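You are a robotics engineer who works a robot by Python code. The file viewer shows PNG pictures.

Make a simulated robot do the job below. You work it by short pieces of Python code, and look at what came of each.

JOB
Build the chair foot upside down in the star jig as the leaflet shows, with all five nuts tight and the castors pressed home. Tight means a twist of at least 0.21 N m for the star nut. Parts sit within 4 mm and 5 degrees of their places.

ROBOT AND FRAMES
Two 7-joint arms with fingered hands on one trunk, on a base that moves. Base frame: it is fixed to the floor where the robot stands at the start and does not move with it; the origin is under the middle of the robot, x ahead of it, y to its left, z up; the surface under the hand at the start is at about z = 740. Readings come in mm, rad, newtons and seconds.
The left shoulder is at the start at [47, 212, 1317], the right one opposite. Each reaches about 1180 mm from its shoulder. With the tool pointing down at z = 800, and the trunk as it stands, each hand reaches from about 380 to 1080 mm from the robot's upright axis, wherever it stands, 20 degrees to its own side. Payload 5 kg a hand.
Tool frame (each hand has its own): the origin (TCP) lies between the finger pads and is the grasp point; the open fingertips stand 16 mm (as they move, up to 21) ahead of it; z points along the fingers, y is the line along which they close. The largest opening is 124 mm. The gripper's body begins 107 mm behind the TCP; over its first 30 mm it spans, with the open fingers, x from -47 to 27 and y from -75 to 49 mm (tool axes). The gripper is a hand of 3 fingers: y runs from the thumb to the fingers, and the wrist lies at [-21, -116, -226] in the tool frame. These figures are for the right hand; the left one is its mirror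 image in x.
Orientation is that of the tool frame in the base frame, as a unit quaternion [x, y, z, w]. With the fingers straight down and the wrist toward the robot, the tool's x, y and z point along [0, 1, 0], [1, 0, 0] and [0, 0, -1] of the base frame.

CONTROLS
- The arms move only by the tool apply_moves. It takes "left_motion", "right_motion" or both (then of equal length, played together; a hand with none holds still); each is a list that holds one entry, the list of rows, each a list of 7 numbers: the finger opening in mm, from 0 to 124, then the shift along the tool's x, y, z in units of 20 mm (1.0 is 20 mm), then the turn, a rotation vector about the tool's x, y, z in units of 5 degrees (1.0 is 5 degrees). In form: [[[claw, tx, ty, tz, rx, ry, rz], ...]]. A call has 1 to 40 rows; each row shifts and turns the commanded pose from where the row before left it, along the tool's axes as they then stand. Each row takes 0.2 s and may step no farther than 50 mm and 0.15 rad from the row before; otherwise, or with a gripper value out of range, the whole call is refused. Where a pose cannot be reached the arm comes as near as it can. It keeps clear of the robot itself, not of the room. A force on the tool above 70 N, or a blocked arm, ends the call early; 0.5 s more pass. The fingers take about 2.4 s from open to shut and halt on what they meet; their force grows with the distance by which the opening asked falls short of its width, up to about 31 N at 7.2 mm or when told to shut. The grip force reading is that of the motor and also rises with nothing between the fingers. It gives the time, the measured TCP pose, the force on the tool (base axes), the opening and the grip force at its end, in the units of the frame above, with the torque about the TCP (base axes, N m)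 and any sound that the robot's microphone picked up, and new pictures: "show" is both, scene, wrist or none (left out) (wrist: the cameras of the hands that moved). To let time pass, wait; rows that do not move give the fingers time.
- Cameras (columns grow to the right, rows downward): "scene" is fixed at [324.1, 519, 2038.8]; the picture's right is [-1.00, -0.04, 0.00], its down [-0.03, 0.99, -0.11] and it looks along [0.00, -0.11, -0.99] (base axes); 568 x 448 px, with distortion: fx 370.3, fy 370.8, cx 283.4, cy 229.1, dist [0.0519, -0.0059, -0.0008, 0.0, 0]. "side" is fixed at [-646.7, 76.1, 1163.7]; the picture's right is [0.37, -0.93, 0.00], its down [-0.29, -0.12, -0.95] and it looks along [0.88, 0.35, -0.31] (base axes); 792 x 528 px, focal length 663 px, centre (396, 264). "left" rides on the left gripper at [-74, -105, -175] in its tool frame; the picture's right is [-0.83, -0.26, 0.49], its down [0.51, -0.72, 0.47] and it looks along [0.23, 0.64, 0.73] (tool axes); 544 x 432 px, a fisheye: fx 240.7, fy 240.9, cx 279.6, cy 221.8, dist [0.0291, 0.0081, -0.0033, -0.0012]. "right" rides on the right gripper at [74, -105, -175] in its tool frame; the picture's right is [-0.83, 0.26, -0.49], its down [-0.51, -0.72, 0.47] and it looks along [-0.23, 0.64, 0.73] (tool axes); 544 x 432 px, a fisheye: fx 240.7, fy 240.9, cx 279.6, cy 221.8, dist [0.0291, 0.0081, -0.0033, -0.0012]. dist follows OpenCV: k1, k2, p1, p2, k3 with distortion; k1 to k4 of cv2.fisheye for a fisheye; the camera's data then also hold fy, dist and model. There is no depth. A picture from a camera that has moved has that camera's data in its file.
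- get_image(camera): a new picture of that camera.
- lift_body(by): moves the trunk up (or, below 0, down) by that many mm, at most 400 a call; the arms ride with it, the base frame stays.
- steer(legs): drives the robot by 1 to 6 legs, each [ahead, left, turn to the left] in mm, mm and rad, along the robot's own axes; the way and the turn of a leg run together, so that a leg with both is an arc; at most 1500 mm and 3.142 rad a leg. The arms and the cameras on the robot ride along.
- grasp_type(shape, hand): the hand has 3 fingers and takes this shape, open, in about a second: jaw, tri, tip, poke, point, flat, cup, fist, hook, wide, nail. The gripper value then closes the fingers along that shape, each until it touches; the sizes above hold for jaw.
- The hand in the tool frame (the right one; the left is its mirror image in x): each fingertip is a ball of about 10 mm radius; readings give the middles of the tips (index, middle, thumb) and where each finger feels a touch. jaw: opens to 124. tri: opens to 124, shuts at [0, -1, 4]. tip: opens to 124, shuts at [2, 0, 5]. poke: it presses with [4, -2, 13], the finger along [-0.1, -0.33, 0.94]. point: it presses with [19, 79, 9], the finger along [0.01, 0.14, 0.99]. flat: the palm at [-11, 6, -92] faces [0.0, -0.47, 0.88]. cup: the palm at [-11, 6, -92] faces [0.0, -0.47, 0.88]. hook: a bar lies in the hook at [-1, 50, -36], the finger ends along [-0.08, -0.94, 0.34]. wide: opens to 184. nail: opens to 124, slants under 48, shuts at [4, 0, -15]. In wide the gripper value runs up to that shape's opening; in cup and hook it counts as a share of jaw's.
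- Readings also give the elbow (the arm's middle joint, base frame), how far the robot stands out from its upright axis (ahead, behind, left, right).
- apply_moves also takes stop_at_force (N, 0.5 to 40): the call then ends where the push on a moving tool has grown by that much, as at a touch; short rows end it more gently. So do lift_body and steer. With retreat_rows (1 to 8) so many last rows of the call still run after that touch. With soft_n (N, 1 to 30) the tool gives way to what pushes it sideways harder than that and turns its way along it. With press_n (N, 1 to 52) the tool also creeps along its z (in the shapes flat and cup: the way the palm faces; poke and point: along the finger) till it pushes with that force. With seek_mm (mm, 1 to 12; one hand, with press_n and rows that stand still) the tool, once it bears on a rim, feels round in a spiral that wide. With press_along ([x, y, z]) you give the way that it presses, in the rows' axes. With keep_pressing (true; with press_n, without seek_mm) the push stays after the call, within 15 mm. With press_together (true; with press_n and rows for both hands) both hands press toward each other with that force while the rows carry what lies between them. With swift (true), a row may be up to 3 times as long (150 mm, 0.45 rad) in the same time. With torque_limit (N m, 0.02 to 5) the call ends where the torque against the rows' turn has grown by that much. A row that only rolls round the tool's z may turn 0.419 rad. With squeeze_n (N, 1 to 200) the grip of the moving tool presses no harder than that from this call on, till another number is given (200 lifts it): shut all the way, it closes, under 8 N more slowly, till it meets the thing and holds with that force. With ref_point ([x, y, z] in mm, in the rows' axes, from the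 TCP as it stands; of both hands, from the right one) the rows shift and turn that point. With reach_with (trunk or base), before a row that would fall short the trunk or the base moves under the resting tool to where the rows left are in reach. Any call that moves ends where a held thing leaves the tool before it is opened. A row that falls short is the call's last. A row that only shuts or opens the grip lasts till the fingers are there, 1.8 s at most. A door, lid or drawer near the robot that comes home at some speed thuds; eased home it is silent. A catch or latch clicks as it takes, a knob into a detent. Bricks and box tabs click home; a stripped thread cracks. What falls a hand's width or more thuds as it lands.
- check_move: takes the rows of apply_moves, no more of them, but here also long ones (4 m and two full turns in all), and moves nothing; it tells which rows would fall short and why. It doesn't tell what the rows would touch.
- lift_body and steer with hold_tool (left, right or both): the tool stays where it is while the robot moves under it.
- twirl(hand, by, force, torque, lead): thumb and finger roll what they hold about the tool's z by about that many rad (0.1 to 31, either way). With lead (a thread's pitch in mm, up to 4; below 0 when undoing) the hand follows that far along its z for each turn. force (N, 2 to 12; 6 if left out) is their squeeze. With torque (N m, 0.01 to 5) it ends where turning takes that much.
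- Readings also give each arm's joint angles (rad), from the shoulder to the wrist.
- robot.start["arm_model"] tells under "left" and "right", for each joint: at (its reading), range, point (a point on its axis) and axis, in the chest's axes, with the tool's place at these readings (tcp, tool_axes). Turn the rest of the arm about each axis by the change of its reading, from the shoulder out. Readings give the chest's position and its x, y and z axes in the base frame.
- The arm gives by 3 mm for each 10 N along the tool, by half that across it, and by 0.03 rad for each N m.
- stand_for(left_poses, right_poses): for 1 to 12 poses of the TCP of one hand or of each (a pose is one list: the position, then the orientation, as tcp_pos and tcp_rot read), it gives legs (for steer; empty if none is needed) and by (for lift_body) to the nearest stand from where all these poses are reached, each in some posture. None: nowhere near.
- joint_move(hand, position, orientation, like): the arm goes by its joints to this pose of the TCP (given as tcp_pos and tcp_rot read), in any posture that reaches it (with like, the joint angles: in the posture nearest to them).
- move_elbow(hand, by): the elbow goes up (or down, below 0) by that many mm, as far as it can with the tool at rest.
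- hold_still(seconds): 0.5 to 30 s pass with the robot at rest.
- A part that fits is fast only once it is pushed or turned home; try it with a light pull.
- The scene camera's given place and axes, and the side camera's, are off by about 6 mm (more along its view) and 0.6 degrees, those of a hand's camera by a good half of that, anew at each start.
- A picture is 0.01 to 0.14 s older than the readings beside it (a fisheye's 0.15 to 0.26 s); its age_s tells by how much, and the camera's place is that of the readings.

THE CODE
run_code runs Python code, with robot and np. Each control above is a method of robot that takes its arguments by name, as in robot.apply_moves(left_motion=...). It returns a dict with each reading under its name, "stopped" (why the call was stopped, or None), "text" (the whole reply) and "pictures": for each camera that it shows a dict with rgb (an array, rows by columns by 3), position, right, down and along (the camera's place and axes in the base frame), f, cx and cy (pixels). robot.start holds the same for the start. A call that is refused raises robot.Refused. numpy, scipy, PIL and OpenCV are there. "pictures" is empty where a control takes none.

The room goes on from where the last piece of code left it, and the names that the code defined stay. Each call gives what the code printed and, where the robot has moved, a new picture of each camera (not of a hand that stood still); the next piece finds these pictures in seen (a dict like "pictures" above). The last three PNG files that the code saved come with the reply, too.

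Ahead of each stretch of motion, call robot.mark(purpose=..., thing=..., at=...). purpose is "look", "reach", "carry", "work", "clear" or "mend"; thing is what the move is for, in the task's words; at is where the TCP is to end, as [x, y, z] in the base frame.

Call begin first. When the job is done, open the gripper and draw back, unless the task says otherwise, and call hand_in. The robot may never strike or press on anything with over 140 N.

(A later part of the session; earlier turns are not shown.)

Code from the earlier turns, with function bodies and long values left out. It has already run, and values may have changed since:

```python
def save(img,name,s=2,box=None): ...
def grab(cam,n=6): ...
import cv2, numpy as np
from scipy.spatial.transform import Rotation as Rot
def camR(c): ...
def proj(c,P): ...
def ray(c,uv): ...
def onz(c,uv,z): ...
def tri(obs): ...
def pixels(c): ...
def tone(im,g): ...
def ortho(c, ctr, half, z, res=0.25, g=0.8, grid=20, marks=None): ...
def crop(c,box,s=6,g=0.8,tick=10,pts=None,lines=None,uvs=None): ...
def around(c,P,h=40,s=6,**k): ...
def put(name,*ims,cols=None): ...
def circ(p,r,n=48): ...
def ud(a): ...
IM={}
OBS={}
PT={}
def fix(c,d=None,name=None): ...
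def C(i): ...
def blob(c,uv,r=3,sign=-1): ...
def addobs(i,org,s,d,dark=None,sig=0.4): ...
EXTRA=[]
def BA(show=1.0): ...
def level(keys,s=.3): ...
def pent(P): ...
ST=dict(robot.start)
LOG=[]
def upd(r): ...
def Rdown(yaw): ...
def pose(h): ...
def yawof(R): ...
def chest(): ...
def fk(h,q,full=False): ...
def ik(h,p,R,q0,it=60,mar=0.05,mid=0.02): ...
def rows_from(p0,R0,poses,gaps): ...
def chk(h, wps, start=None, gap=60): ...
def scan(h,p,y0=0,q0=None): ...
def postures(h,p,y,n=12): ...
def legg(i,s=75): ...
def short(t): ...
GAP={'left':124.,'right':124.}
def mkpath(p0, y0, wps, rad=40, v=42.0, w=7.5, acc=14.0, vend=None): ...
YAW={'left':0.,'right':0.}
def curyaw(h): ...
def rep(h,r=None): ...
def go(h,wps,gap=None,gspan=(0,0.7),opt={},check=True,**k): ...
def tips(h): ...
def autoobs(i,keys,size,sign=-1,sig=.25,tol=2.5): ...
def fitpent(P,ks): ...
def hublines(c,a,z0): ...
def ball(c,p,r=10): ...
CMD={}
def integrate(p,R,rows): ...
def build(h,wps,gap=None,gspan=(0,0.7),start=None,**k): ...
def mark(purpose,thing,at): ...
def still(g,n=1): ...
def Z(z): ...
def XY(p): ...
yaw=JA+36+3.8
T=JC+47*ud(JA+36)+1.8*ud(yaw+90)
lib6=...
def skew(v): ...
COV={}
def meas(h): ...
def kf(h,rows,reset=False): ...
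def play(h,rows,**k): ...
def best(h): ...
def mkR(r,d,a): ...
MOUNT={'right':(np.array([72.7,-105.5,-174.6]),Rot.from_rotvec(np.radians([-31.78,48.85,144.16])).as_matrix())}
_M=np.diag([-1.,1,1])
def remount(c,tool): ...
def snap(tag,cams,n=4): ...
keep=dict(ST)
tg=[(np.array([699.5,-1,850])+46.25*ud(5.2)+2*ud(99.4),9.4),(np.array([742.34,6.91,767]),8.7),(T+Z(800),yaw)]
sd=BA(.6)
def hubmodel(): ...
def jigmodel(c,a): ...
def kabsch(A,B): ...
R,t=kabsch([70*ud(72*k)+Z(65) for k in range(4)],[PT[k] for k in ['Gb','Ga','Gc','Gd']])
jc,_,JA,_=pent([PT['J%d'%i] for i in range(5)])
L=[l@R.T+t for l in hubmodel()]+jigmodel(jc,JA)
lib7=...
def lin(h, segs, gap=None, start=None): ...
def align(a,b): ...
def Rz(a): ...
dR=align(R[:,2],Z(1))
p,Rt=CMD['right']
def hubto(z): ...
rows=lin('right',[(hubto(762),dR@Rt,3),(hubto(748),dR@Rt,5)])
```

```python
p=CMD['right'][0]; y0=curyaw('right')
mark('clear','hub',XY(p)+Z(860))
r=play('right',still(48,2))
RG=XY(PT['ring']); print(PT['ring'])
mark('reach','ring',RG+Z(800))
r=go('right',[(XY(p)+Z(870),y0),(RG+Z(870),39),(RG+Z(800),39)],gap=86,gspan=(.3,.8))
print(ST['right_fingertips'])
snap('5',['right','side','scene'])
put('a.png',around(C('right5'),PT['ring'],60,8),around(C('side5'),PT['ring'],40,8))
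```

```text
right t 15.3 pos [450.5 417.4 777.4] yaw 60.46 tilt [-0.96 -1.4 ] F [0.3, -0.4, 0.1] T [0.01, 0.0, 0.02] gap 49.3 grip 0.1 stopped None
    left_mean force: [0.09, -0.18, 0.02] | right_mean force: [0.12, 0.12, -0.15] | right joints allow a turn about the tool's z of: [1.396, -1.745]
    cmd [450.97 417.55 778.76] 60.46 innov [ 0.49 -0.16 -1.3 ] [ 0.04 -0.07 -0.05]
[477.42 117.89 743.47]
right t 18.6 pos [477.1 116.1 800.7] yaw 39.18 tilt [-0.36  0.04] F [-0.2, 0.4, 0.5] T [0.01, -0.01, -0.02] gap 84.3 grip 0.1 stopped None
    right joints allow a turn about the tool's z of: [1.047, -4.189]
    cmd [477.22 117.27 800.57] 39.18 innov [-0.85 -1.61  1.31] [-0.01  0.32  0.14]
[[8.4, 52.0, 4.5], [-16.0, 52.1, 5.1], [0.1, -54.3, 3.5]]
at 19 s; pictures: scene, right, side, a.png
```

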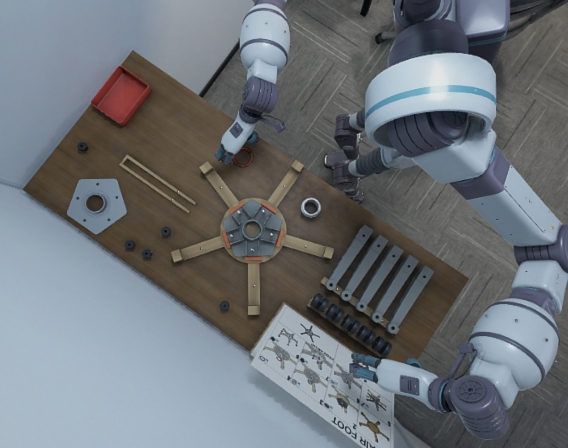

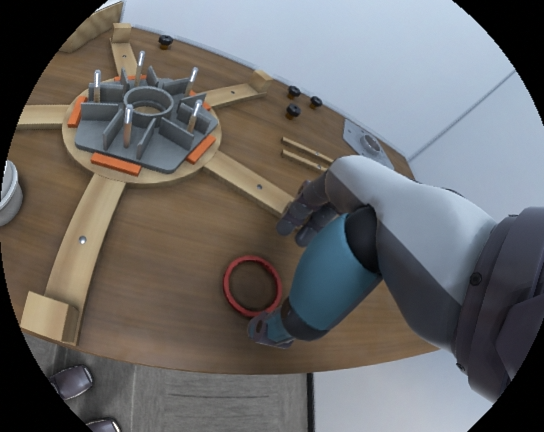

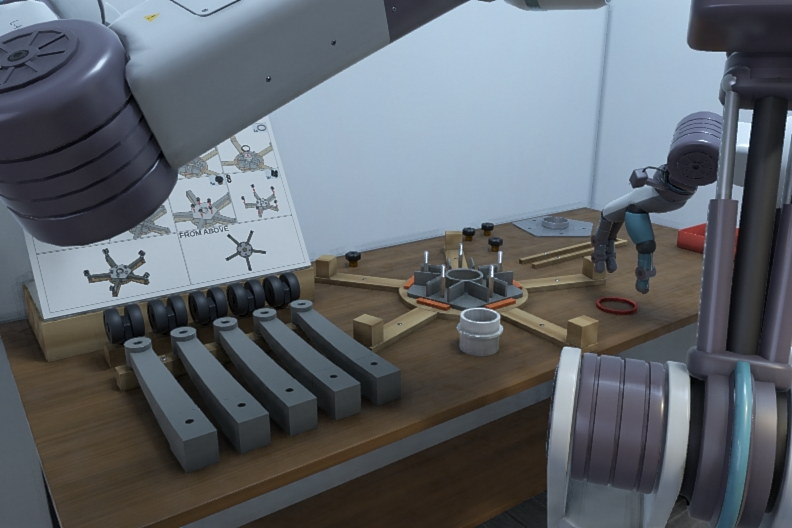

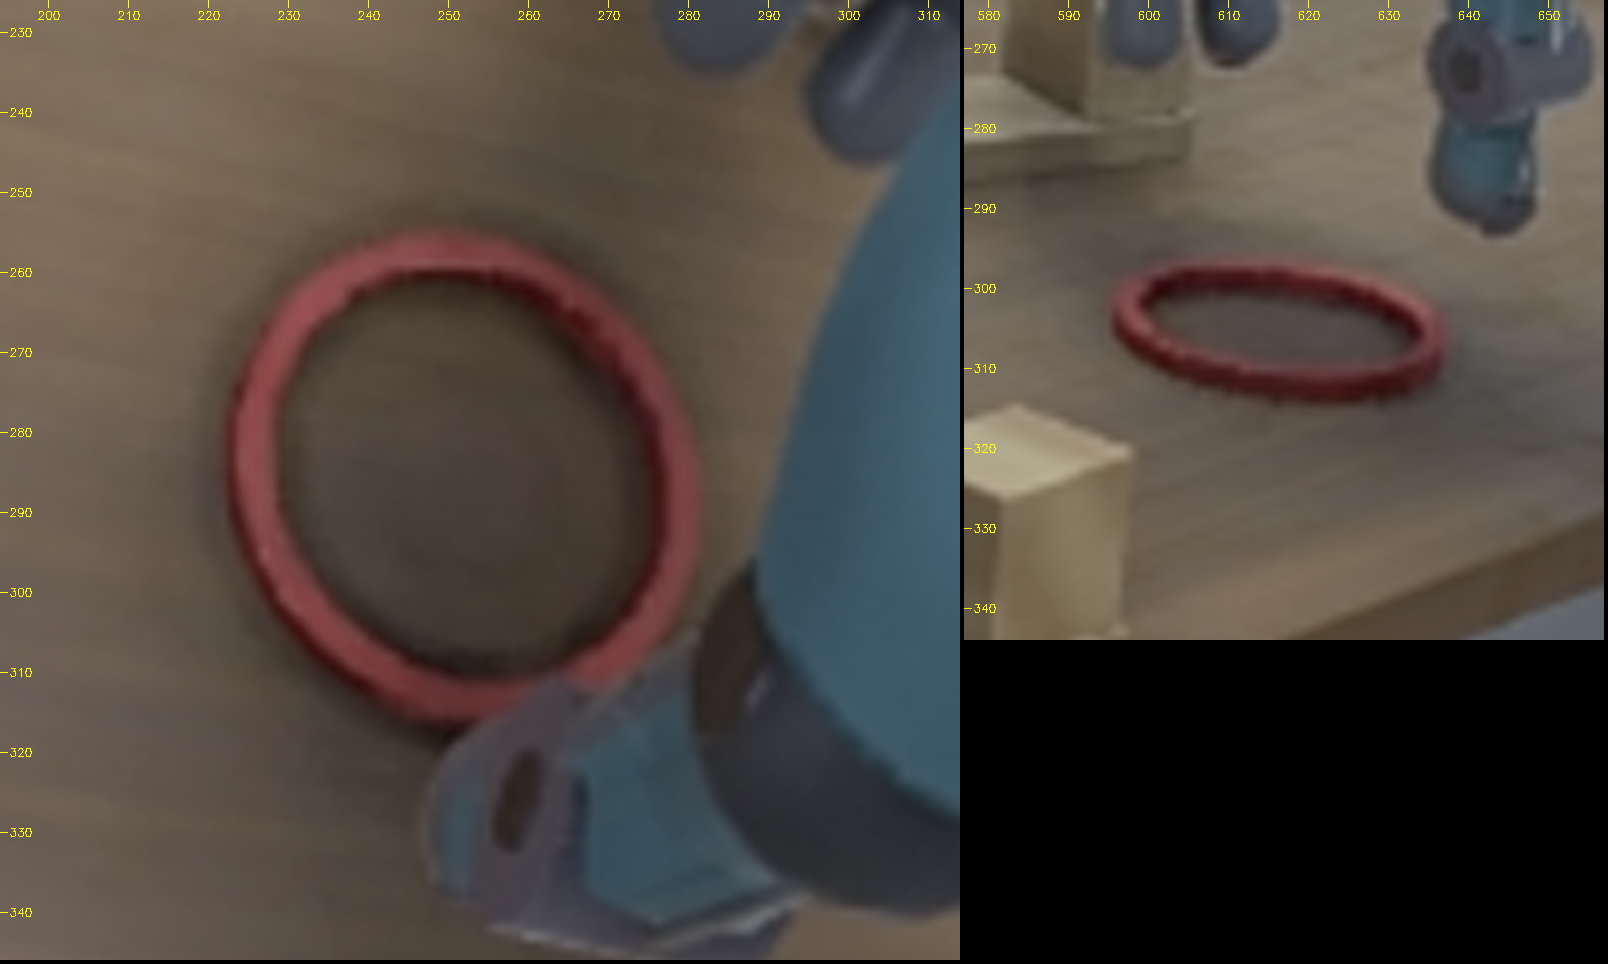

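```python
sc,si,le=C('scene0'),C('side0'),C('left0')
BR=tri([(sc,np.array([855,912])/3),(si,np.array([620,530])/2),(le,np.array([1033,570])/3)]); print(BR)
TR=tri([(sc,np.array([753,1092])/3),(le,np.array([670,362])/3)]); print(TR)
BL=tri([(si,np.array([86,638])/2),(le,np.array([925,1170])/3)]); print(BL)
U=ud(57); V=ud(147)
for p in(BR[0],TR[0],BL[0]): print('u,v,z',p@U,p@V,p[2])
cn=tri([(sc,np.array([68,568])/3),(C('right0'),np.array([1056/5,130+24/5])),(si,np.array([420+988/6,190+102/6]))]); print('table corner',cn,cn[0]@U,cn[0]@V)
w=tri([(C('right1'),np.array([790,283])/3),(si,np.array([420+1020/6,190+108/6]))]); print(w,w[0]@U,w[0]@V)
def predict(h,S,q=None):
    q=np.array(ST[h+'_joint angles']) if q is None else q; out=[]
    for s in S:
        q,e1,e2=ik(h,s[:3],Rdown(s[3]),q,12,mid=0.02); pts=fk(h,q,True)[2]; out.append((q,pts[3],pts[5],e1))
    return out
BU=XY(PT['bush']); print(PT['bush'])
rows,S=build('left',[(BU+Z(905)+[0,40,0],-80),(BU+Z(840),-80)],gap=76)
print(robot.check_move(left_motion=[rows])['text'])
for o in predict('left',S)[::3]: print(o[0],o[1],o[2],round(o[3],1))
```

```text
(array([309.39, 622.6 , 803.34]), [array([ 0.2, -0.2]), array([-0.4,  0.6]), array([-0.4, -0.6])])
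(array([ 393.08,  749.54, 1061.86]), [array([-0. , -0.6]), array([-0.7,  0.3])])
(array([-43.2 , 848.77, 805.  ]), [array([0.2, 0. ]), array([-0.1,  0.1])])
u,v,z 690.6608088611924 79.61024530855434 803.3362932986007
u,v,z 842.7031099723425 78.5625879690673 1061.8615274422912
u,v,z 688.3099564660811 498.50736381924673 804.9992106372091
table corner (array([1233.59,  261.38,  737.29]), [array([-0.4, -0.5]), array([-0.7, -0.1]), array([0.1, 0.2])]) 891.0727953208057 -892.2141218388758
(array([1240.43,  242.82,  731.01]), [array([-0.7, -2. ]), array([1.6, 1.4])]) 879.236997959995 -908.0625904381352
[232.57 295.96 790.98]
every row is in reach
left fingertips at the last pose, as now bent (base frame): [[236.0, 224.0, 835.0], [261.0, 228.0, 834.0], [220.0, 367.0, 837.0]]
[-0.72  0.42  1.61  2.03  1.68 -1.52 -0.72] [-319.29  438.92 1108.14] [ -53.26  748.61 1280.32] 0.0
[-0.67  0.39  1.49  2.18  1.72 -1.57 -0.86] [-313.91  424.81 1085.34] [  -1.9   694.96 1246.56] 0.0
[-0.65  0.4   1.28  2.34  1.71 -1.58 -1.  ] [-302.5   428.93 1072.13] [  73.33  622.03 1205.51] 0.0
[-0.63  0.51  0.98  2.46  1.63 -1.54 -1.09] [-269.56  473.   1070.39] [ 158.76  536.38 1164.47] 0.0
[-0.79  0.99  0.62  2.46  1.57 -1.08 -1.11] [-160.99  623.02 1185.49] [ 239.22  452.13 1102.08] 8.5
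[-0.76  1.09  0.41  2.46  1.42 -0.91 -1.02] [-123.05  642.36 1192.96] [ 234.91  415.32 1063.92] 1.6
at 19 s; pictures: scene, side
```

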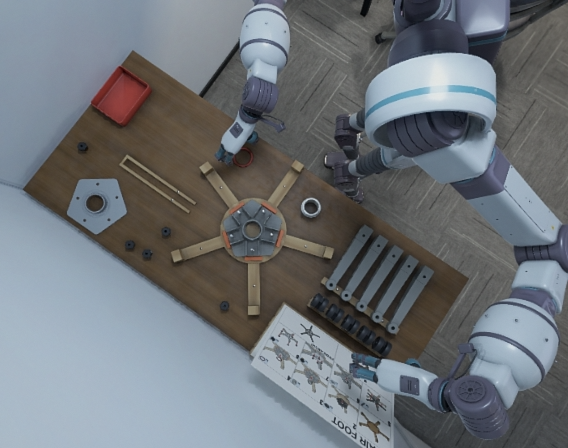

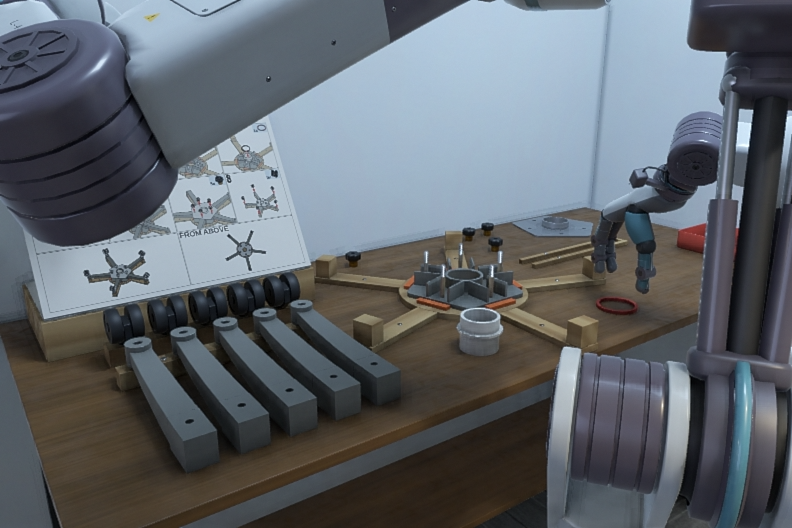

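```python
mark('reach','sleeve',BU+Z(785))
r=upd(robot.lift_body(by=55,hold_tool='both')); print(r['text'])
for h in('left','right'): print(kf(h,[],True))
rows,S=build('left',[(BU+Z(905)+[0,40,0],-80),(BU+Z(840),-80)],gap=76)
print(robot.check_move(left_motion=[rows])['text'])
for o in predict('left',S)[::3]: print(o[0],o[1],o[2],round(o[3],1))
```

```text
t: 20.1
left_tcp_pos: [58.4, 732.1, 1058.0]
left_tcp_rot: [0.708, 0.707, -0.001, -0.001]
left_wrist_force: [-0.1, -0.3, 0.0]
left_torque: [0.01, -0.03, 0.01]
left_finger_gap: 123.6
left_grip_force: 0.1
left_shape: jaw
left_fingertips: [[-9.1, 71.8, 3.6], [16.1, 71.5, 5.4], [-0.6, -72.0, 1.9]]
left_joint angles: [-0.775, 0.424, 1.499, 2.014, 1.538, -1.51, -0.702]
left_elbow: [-325.2, 439.8, 1116.9]
right_tcp_pos: [476.0, 115.3, 799.1]
right_tcp_rot: [0.429, 0.903, -0.001, -0.003]
right_wrist_force: [0.3, -0.7, 0.3]
right_torque: [0.0, 0.02, 0.01]
right_finger_gap: 84.4
right_grip_force: 0.1
right_shape: jaw
right_fingertips: [[8.4, 52.0, 4.5], [-16.0, 52.1, 5.1], [0.1, -54.3, 3.5]]
right_joint angles: [0.963, 0.496, -1.539, 1.953, 0.339, -1.084, 0.925]
right_elbow: [330.4, -408.1, 1077.7]
trunk travel left (down, up): [-559.0, 4.0]
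robot x, y, heading: [3.0, 2.5, -0.003]
stands out: [564.0, 421.0, 809.0, 480.0]
chest position: [-10.3, -0.9, 1376.9]
chest axes: [[0.9894, 0.0, -0.1451], [0.0, 1.0, 0.0002], [0.1451, -0.0002, 0.9894]]
[ 0.33 -0.67 -0.36 -0.    0.   -0.  ]
[-1.21 -2.13 -0.9   0.    0.    0.  ]
every row is in reach
left fingertips at the last pose, as now bent (base frame): [[236.0, 225.0, 835.0], [261.0, 229.0, 834.0], [220.0, 367.0, 837.0]]
[-0.76  0.42  1.49  2.03  1.54 -1.53 -0.72] [-321.3   438.32 1111.47] [ -52.92  748.02 1279.96] 0.0
[-0.72  0.38  1.36  2.15  1.57 -1.57 -0.87] [-314.47  422.22 1090.35] [  -1.6   694.48 1246.28] 0.0
[-0.7   0.39  1.13  2.28  1.56 -1.59 -1.02] [-302.34  424.3  1078.56] [  73.55  621.69 1205.32] 0.0
[-0.66  0.49  0.81  2.37  1.48 -1.57 -1.12] [-267.5   459.52 1071.48] [ 158.91  536.18 1164.36] 0.0
[-0.54  0.62  0.42  2.37  1.34 -1.49 -1.17] [-204.31  501.72 1058.16] [ 231.78  442.21 1109.32] 0.0
[-0.52  0.62  0.28  2.33  1.25 -1.4  -1.18] [-201.34  497.67 1052.5 ] [ 233.52  413.64 1065.44] 0.0
at 20 s; pictures: scene, side
```

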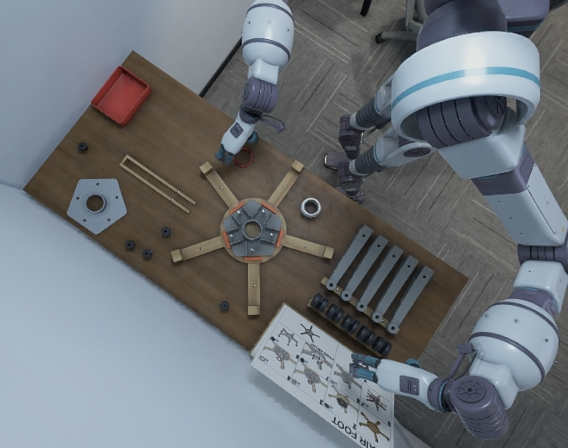

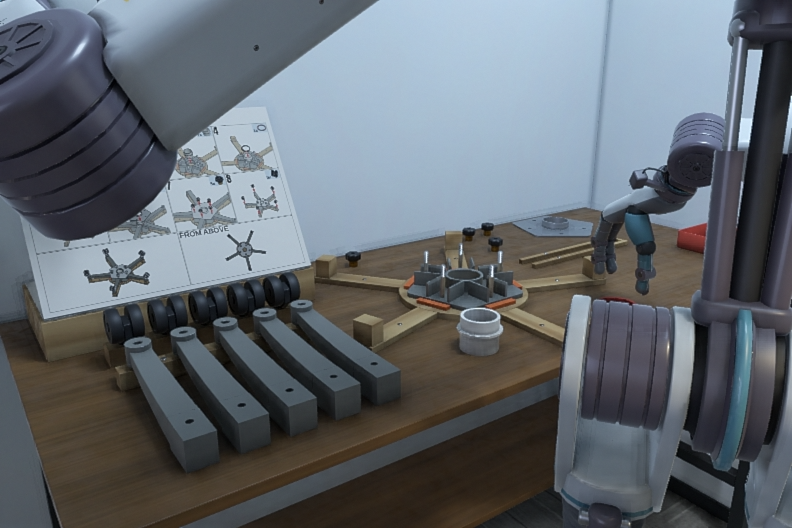

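```python
mark('reach','sleeve',BU+Z(787))
r=go('left',[(BU+Z(905)+[0,40,0],-80),(BU+Z(835),-80)],gap=76)
print(ST['left_fingertips'],ST['left_elbow'])
snap('6',['left','side','scene'],6)
put('a.png',crop(IM['side6'],(10,100,300,270),6,g=1,tick=0))
put('b.png',crop(IM['left6'],(0,0,544,432),3,tick=20))
```

```text
left t 23.7 pos [232.4 293.  836.3] yaw -79.79 tilt [ 0.01 -0.11] F [0.0, -0.7, -0.7] T [0.01, 0.01, -0.01] gap 77.6 grip 0.0 stopped None
    left joints allow a turn about the tool's z of: [3.665, -1.222]
    cmd [232.63 294.78 836.31] -79.79 innov [-0.29 -2.08  1.79] [-0.13 -0.05  0.2 ]
[[-8.0, 47.9, 4.6], [15.9, 48.3, 5.0], [-0.6, -49.4, 3.8]] [-206.7, 469.2, 1028.8]
at 24 s; pictures: scene, left, side, a.png, b.png
```

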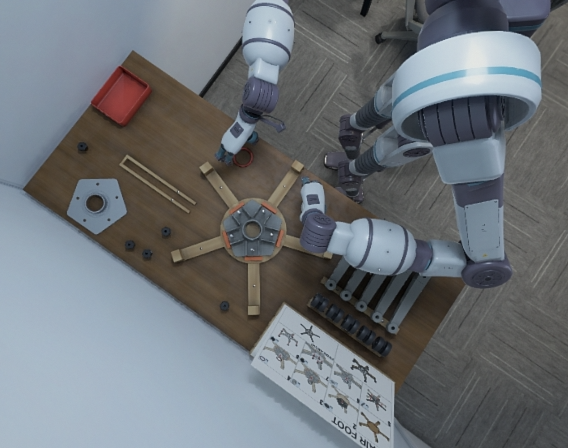

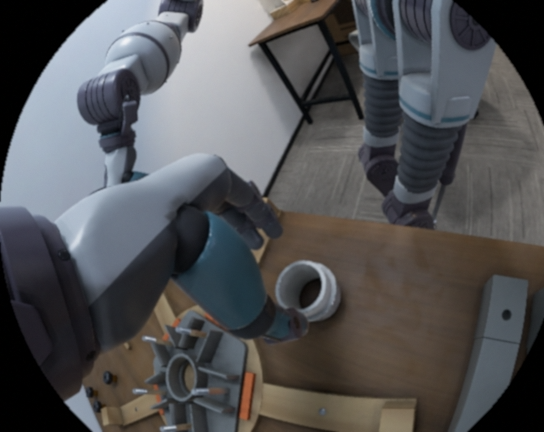

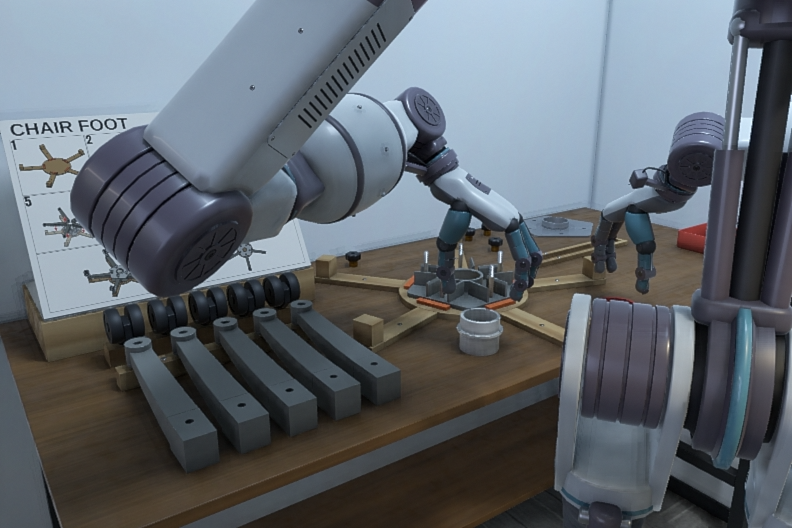

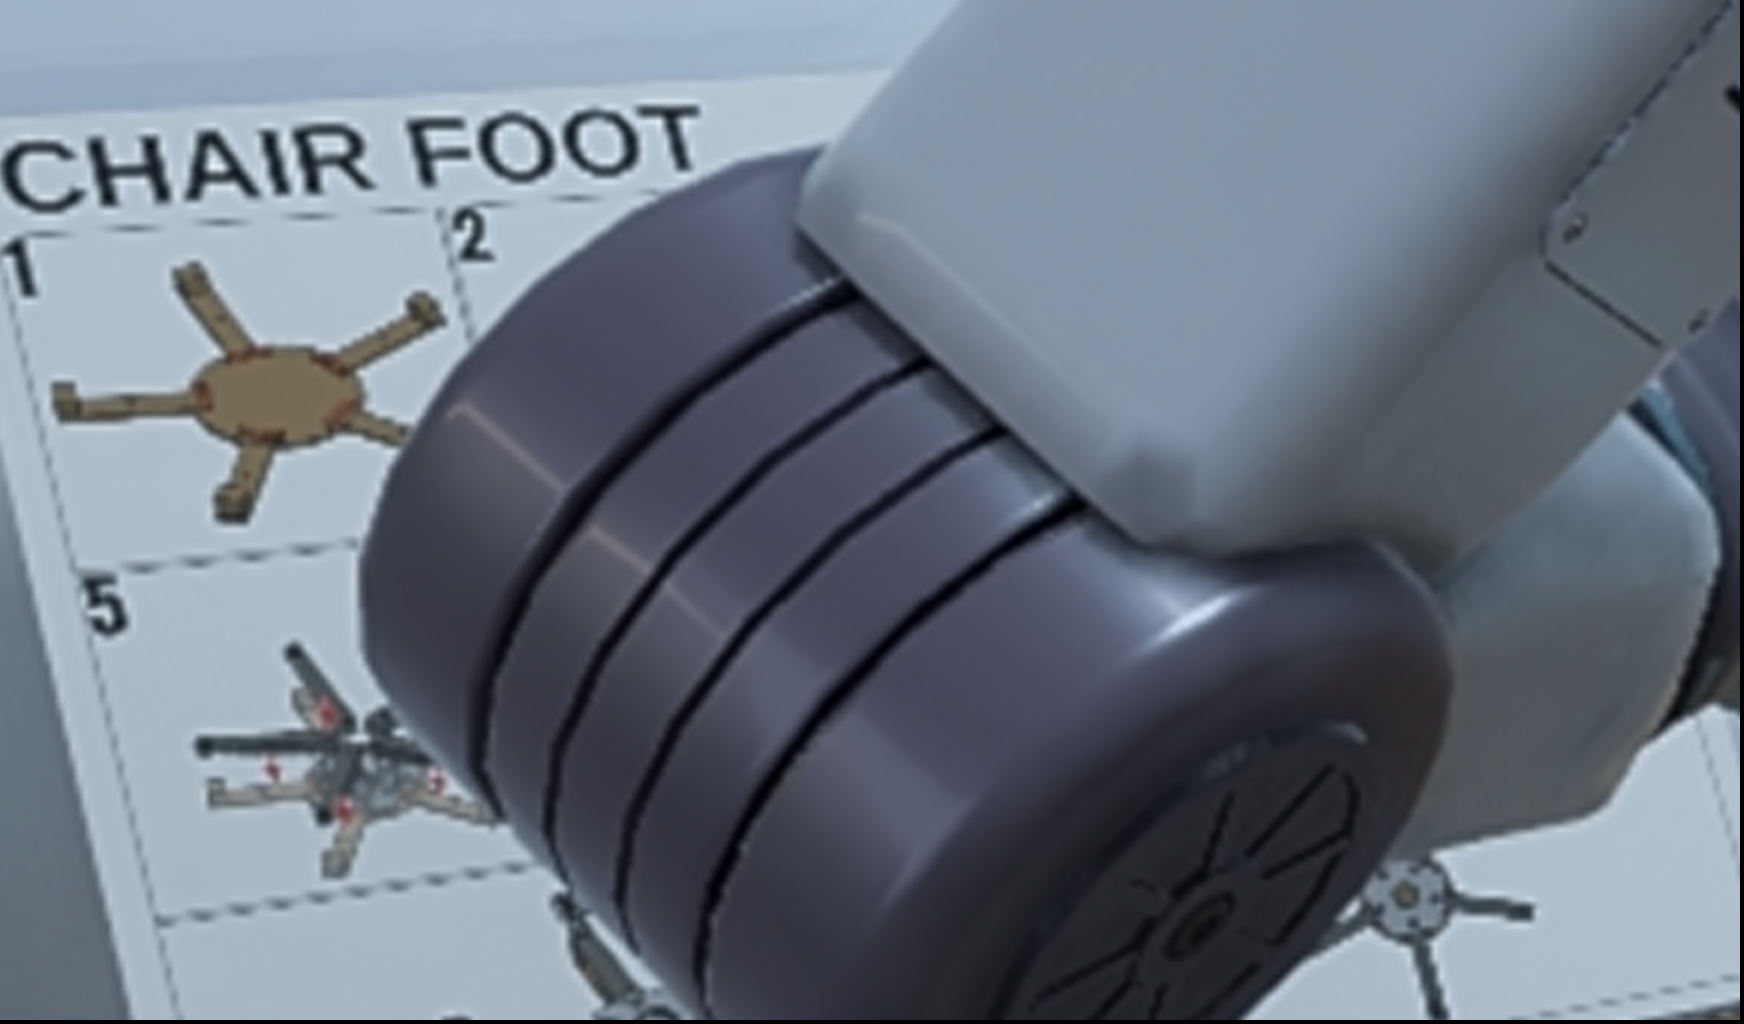

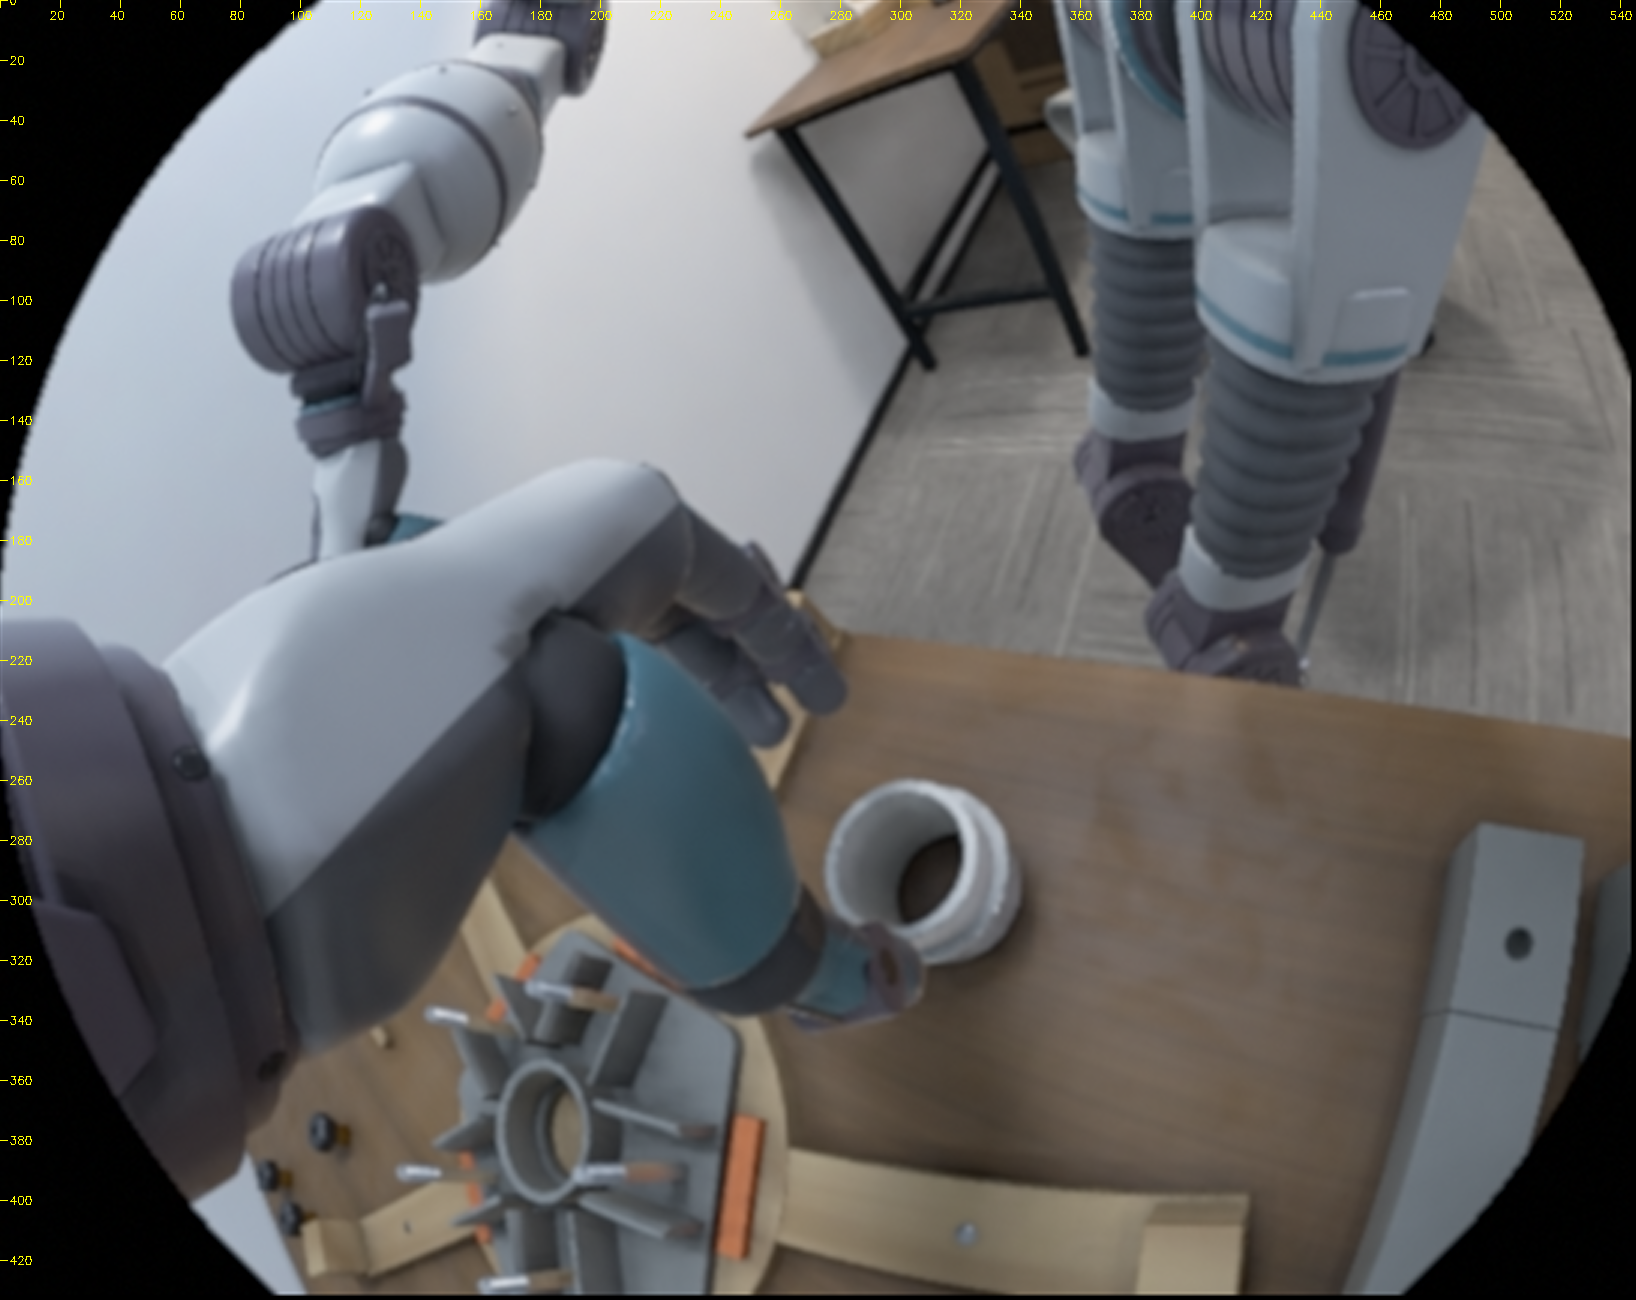

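```python
def rect(c,o,ex,ey,W,H,res=.3,g=1):
    X,Y=np.meshgrid(np.arange(int(W/res))*res,np.arange(int(H/res))*res)
    uv=proj(c,o+X[...,None]*ex+Y[...,None]*ey).astype(np.float32)
    return tone(cv2.remap(pixels(c),uv[...,0],uv[...,1],cv2.INTER_LANCZOS4),g)
ex=(BR[0]-BL[0]); W=np.linalg.norm(ex); ex/=W; ey=BR[0]-TR[0]; H=np.linalg.norm(ey); ey/=H; LO=BL[0]-ey*H
put('a.png',rect(C('scene6'),LO,ex,ey,W,H))
put('b.png',crop(C('right5'),(15,25,330,260),5,g=.8,tick=20))
put('c.png',crop(C('side5'),(410,230,530,310),8,g=.8),crop(C('left6'),(120,310,240,432),7))
```

```text
at 24 s; pictures: a.png, b.png, c.png
```

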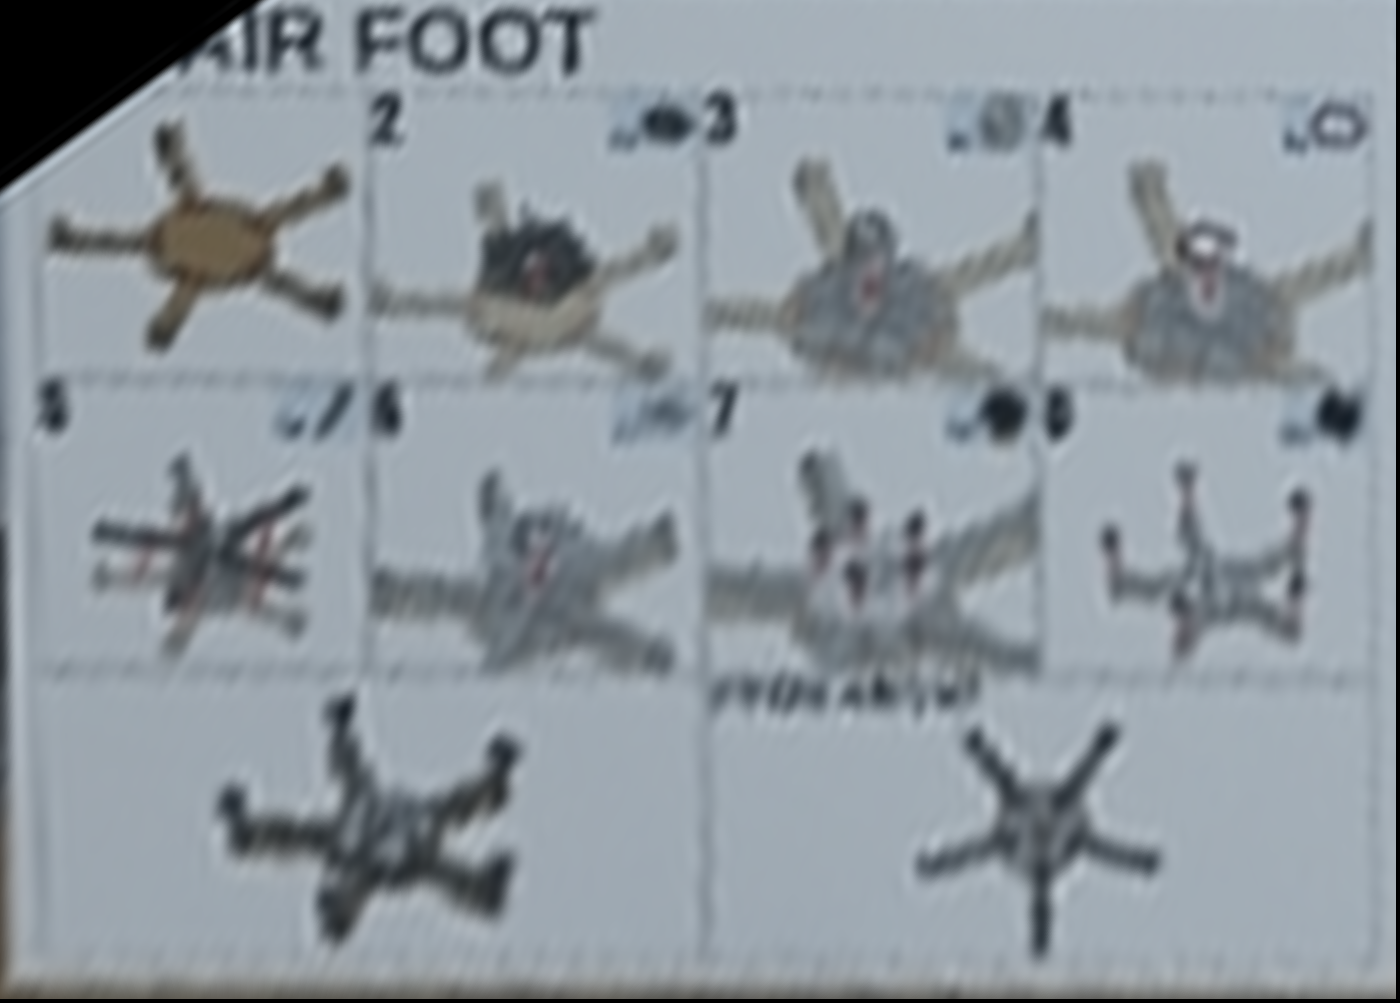

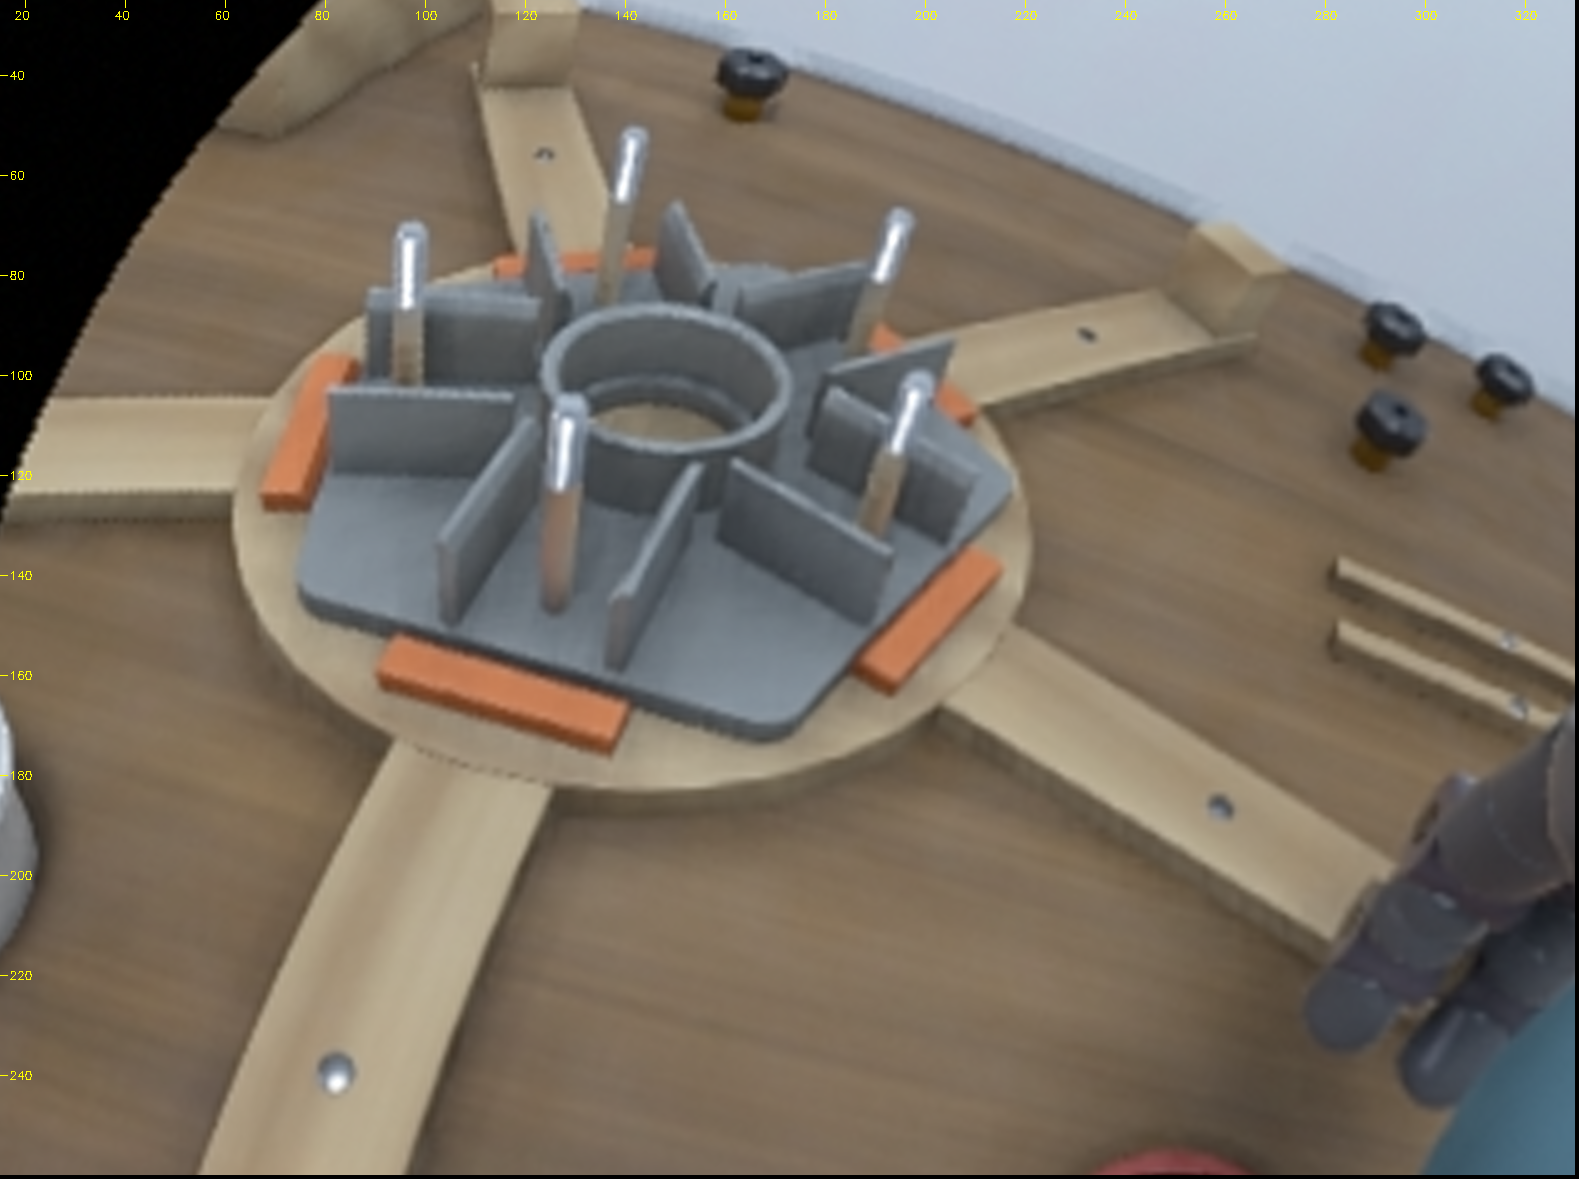

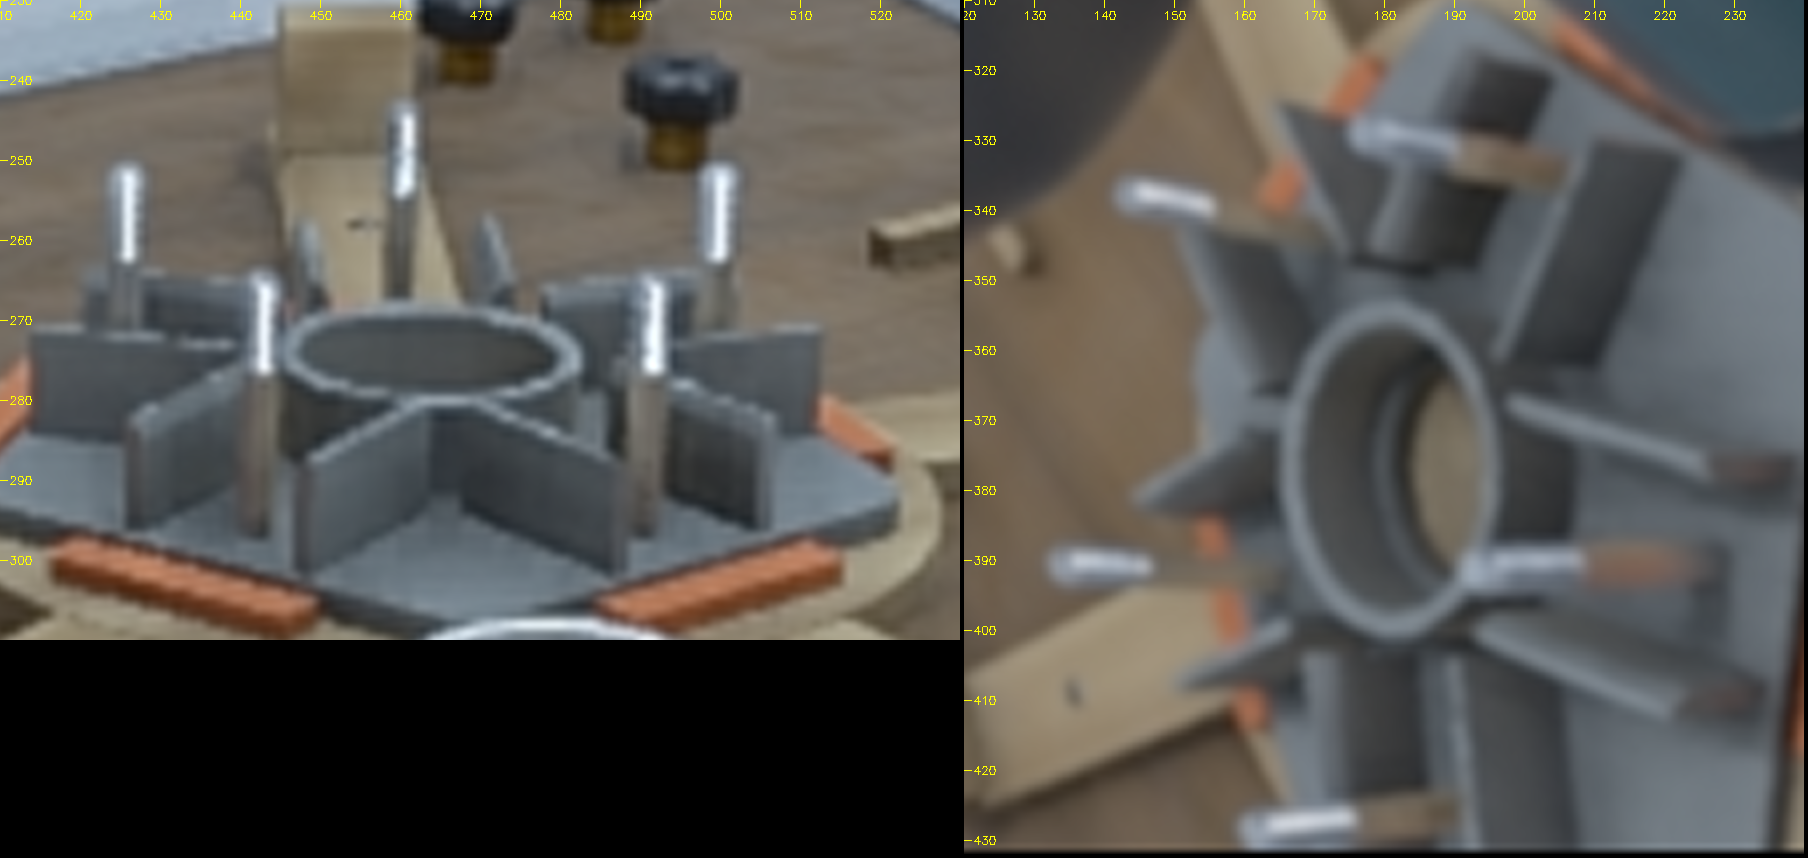

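```python
addobs('right5',(15,25),5,dict(S0=(635,135),S1=(900,217),S2=(919,381),S3=(570,406),S4=(411,232),J0=(545,155),J1=(1087,335),J2=(1220,806),J3=(336,1072),Ua=(1520,708),Ub=(1508,640)),sig=.4)
addobs('side5',(410,230),8,dict(S0=(127,168),S1=(404,104),S2=(720,168),S3=(653,280),S4=(263,276)),sig=.4)
addobs('left6',(120,310),7,{k:(u-964,v) for k,(u,v) in dict(S3=(1358,133),S2=(1123,194),S1=(1057,567),S4=(1472,572),S0=(1249,830),J1=(1074,693)).items()},sig=.5)
addobs('left6',(0,0),3,dict(J4=(965,1233)),sig=.4); addobs('left6',(0,0),3,dict(L0h=(1518,943)),dark=7,sig=.25)
def sample(c,P,ch=None):
    g=pixels(c); g=g.mean(2) if ch is None else g@np.array(ch,np.float32)
    uv=proj(c,P).reshape(-1,2); from scipy.ndimage import map_coordinates
    return map_coordinates(g,[uv[:,1],uv[:,0]],order=1,mode='nearest').reshape(np.shape(P)[:-1])
from scipy.optimize import minimize
def ringfit(c,p,r,w=2.0,ch=None,arc=(0,360),R=np.eye(3),fitr=False):
    # bright annulus of mid radius r, half width w
    a=np.radians(np.linspace(arc[0],arc[1],90,endpoint=False)); u=np.stack([np.cos(a),np.sin(a),0*a],-1)@R.T
    def f(x):
        q=np.array(p,float)+R@[x[0],x[1],0]; rr=r+(x[2] if fitr else 0)
        s=sample(c,np.array([q+(rr+d*w)*u for d in(-.5,0,.5,-1.7,1.7)]),ch)
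        return -np.mean(np.clip(s[:3].mean(0)-s[3],-20,60)+np.clip(s[:3].mean(0)-s[4],-20,60))
    st=min([np.array([i,j,0.]) for i in range(-4,5,2) for j in range(-4,5,2)],key=f)
    s=minimize(f,st,method='Nelder-Mead',options=dict(initial_simplex=st+np.vstack([np.zeros(3),np.eye(3)]),xatol=.02,fatol=.005))
    return np.array(p,float)+R@[s.x[0],s.x[1],0],r+(s.x[2] if fitr else 0),-s.fun
for i in ['right5','side5','left6','scene5']:
    q,rr,s=ringfit(C(i),[429,379.5,779.5],31.7,2,fitr=True); print(i,q,rr,s); OBS[(i,'col')]=(proj(C(i),q),.3)
for i in ['left6','side5','scene5','left0']:
    q,rr,s=ringfit(C(i),PT['bush'],26.5,2.3,fitr=True); print(i,q,rr,s)
    if i=='left6': OBS[(i,'bush')]=(proj(C(i),q),.4)
for i in ['right5','side5','scene0','left0']:
    q,rr,s=ringfit(C(i),XY(PT['ring'])+Z(744.5),32.5,2.5,ch=[1,0,0],fitr=True); print(i,q,rr,s); OBS[(i,'ring2')]=(proj(C(i),q),.3)
EXTRA[-1:]=[level(['Ha','Hb','Hc','Hd']),level(['S%d'%i for i in range(5)])]
sd=BA(.6)
for k in ['S0','S1','S2','S3','S4','col','bush','ring2','J4','L0h','Pa','N1']: print(k,PT[k],sd[k])
print(pent([PT['S%d'%i] for i in range(5)])); print(pent([PT['J%d'%i] for i in range(5)]))
```

```text
right5 [431.18 382.57 779.5 ] 31.85837011555813 79.2860107421875
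side5 [433.   379.44 779.5 ] 31.408260530065828 49.71434020996094
left6 [429.32 378.45 779.5 ] 31.654740141449636 55.255149841308594
scene5 [431.01 379.32 779.5 ] 31.99961777653923 43.62224578857422
left6 [231.15 295.87 790.98] 26.71307094881862 83.35453796386719
side5 [231.63 295.68 790.98] 27.13280579082841 112.00696563720703
scene5 [232.99 295.98 790.98] 27.6093954142916 100.83067321777344
left0 [232.43 296.44 790.98] 26.73323104933616 66.59202575683594
right5 [477.2  119.76 744.5 ] 32.26141275464847 90.40860748291016
side5 [479.39 118.59 744.5 ] 31.870754527965353 38.024688720703125
scene0 [478.15 116.63 744.5 ] 31.903168977469488 33.414432525634766
left0 [479.35 116.49 744.5 ] 31.66263383624033 12.918700218200684
left0 22 rms 0.14 []
left6 10 rms 0.16 []
right0 16 rms 0.13 []
right1 15 rms 0.06 []
right2 8 rms 0.11 []
right3 10 rms 0.14 []
right5 13 rms 0.19 []
scene0 31 rms 0.15 []
scene5 1 rms 0.10 []
side0 32 rms 0.16 []
side3 4 rms 0.31 [('Gd', [0.7, -0.3])]
side5 7 rms 0.18 []
scene [ 3.55 -1.6   9.16] [0.09 0.14 0.09] +- [2.59 3.13 2.24] [0.14 0.11 0.08]
side [ 1.69  0.3  -6.46] [ 0.08 -0.31 -0.08] +- [1.4  2.08 1.39] [0.08 0.08 0.08]
left [ 1.07 -0.63  1.49] [-0.07  0.1   0.06] +- [1.12 1.11 1.49] [0.09 0.1  0.08]
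right [ 1.08 -0.46 -2.55] [ 0.04 -0.    0.08] +- [1.09 1.12 1.57] [0.08 0.09 0.07]
S0 [425.37 448.82 816.49] [1.14 0.99 1.9 ]
S1 [494.6  405.38 816.58] [1.23 1.01 1.9 ]
S2 [474.1  325.35 816.54] [1.1  0.93 1.9 ]
S3 [392.24 320.15 816.49] [0.96 0.86 1.89]
S4 [362.02 396.45 816.47] [0.99 0.88 1.89]
col [429.69 379.1  780.47] [0.99 0.85 1.92]
bush [231.07 296.03 791.04] [0.87 0.78 1.99]
ring2 [476.01 118.56 745.56] [1.   0.85 1.98]
J4 [244.79 428.47 750.25] [0.77 0.75 1.92]
L0h [ 51.68 387.3  778.77] [0.63 0.67 1.86]
Pa [978.38 234.16 742.57] [1.52 1.28 2.08]
N1 [725.42 393.89 766.79] [1.13 1.13 2.  ]
(array([429.67, 379.23, 816.51]), array([69.72, 70.01, 69.84, 69.94, 69.81]), np.float64(21.669940122188827), array([  93.53,   21.94,  -50.49, -122.35,  165.72]))
(array([427.97, 379.45, 750.33]), array([189.65, 190.36, 189.52, 189.91, 189.62]), np.float64(21.039798059079235), array([  93.13,   21.04,  -51.03, -122.96,  165.02]))
at 24 s; pictures: none, as the robot has not moved
```

```python
HC=XY(pent([PT['S%d'%i] for i in range(5)])[0]); BU=XY(PT['bush'])
yaw=-80; off=Rdown(yaw)@[1.8,0.5,0]
mark('reach','sleeve',BU-off+Z(789))
rows,S=build('left',[(BU-off+Z(789),yaw)],v=20,acc=10); r=play('left',rows+still(45))
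print(ST['left_fingertips'])
if ST['left_finger_gap']>48 and ST['left_grip_force']>10:
    mark('carry','sleeve',HC-off+Z(806))
    r=go('left',[(BU-off+Z(885),yaw),(HC-off+Z(885),yaw),(HC-off+Z(842),yaw)],v=34,acc=10,rad=30)
    snap('7',['left','side','right'])
    put('a.png',crop(C('left7'),(200,190,420,420),5),crop(C('side7'),(420,210,520,310),6))
    put('b.png',crop(C('right7'),(70,20,230,150),7))
```

```text
left t 26.2 pos [229.9 297.4 787.6] yaw -79.79 tilt [0.11 0.01] F [-0.2, 0.2, 0.2] T [-0.03, 0.0, 0.01] gap 44.1 grip 0.0 stopped None
    left joints allow a turn about the tool's z of: [3.665, -1.571]
    cmd [229.53 297.03 788.66] -79.79 innov [ 0.35  2.08 -0.95] [-0.03 -0.14  0.22]
[[-8.0, 31.6, 4.8], [15.0, 31.8, 5.7], [-0.5, -34.0, 4.3]]
at 26 s; pictures: scene, left, side
```

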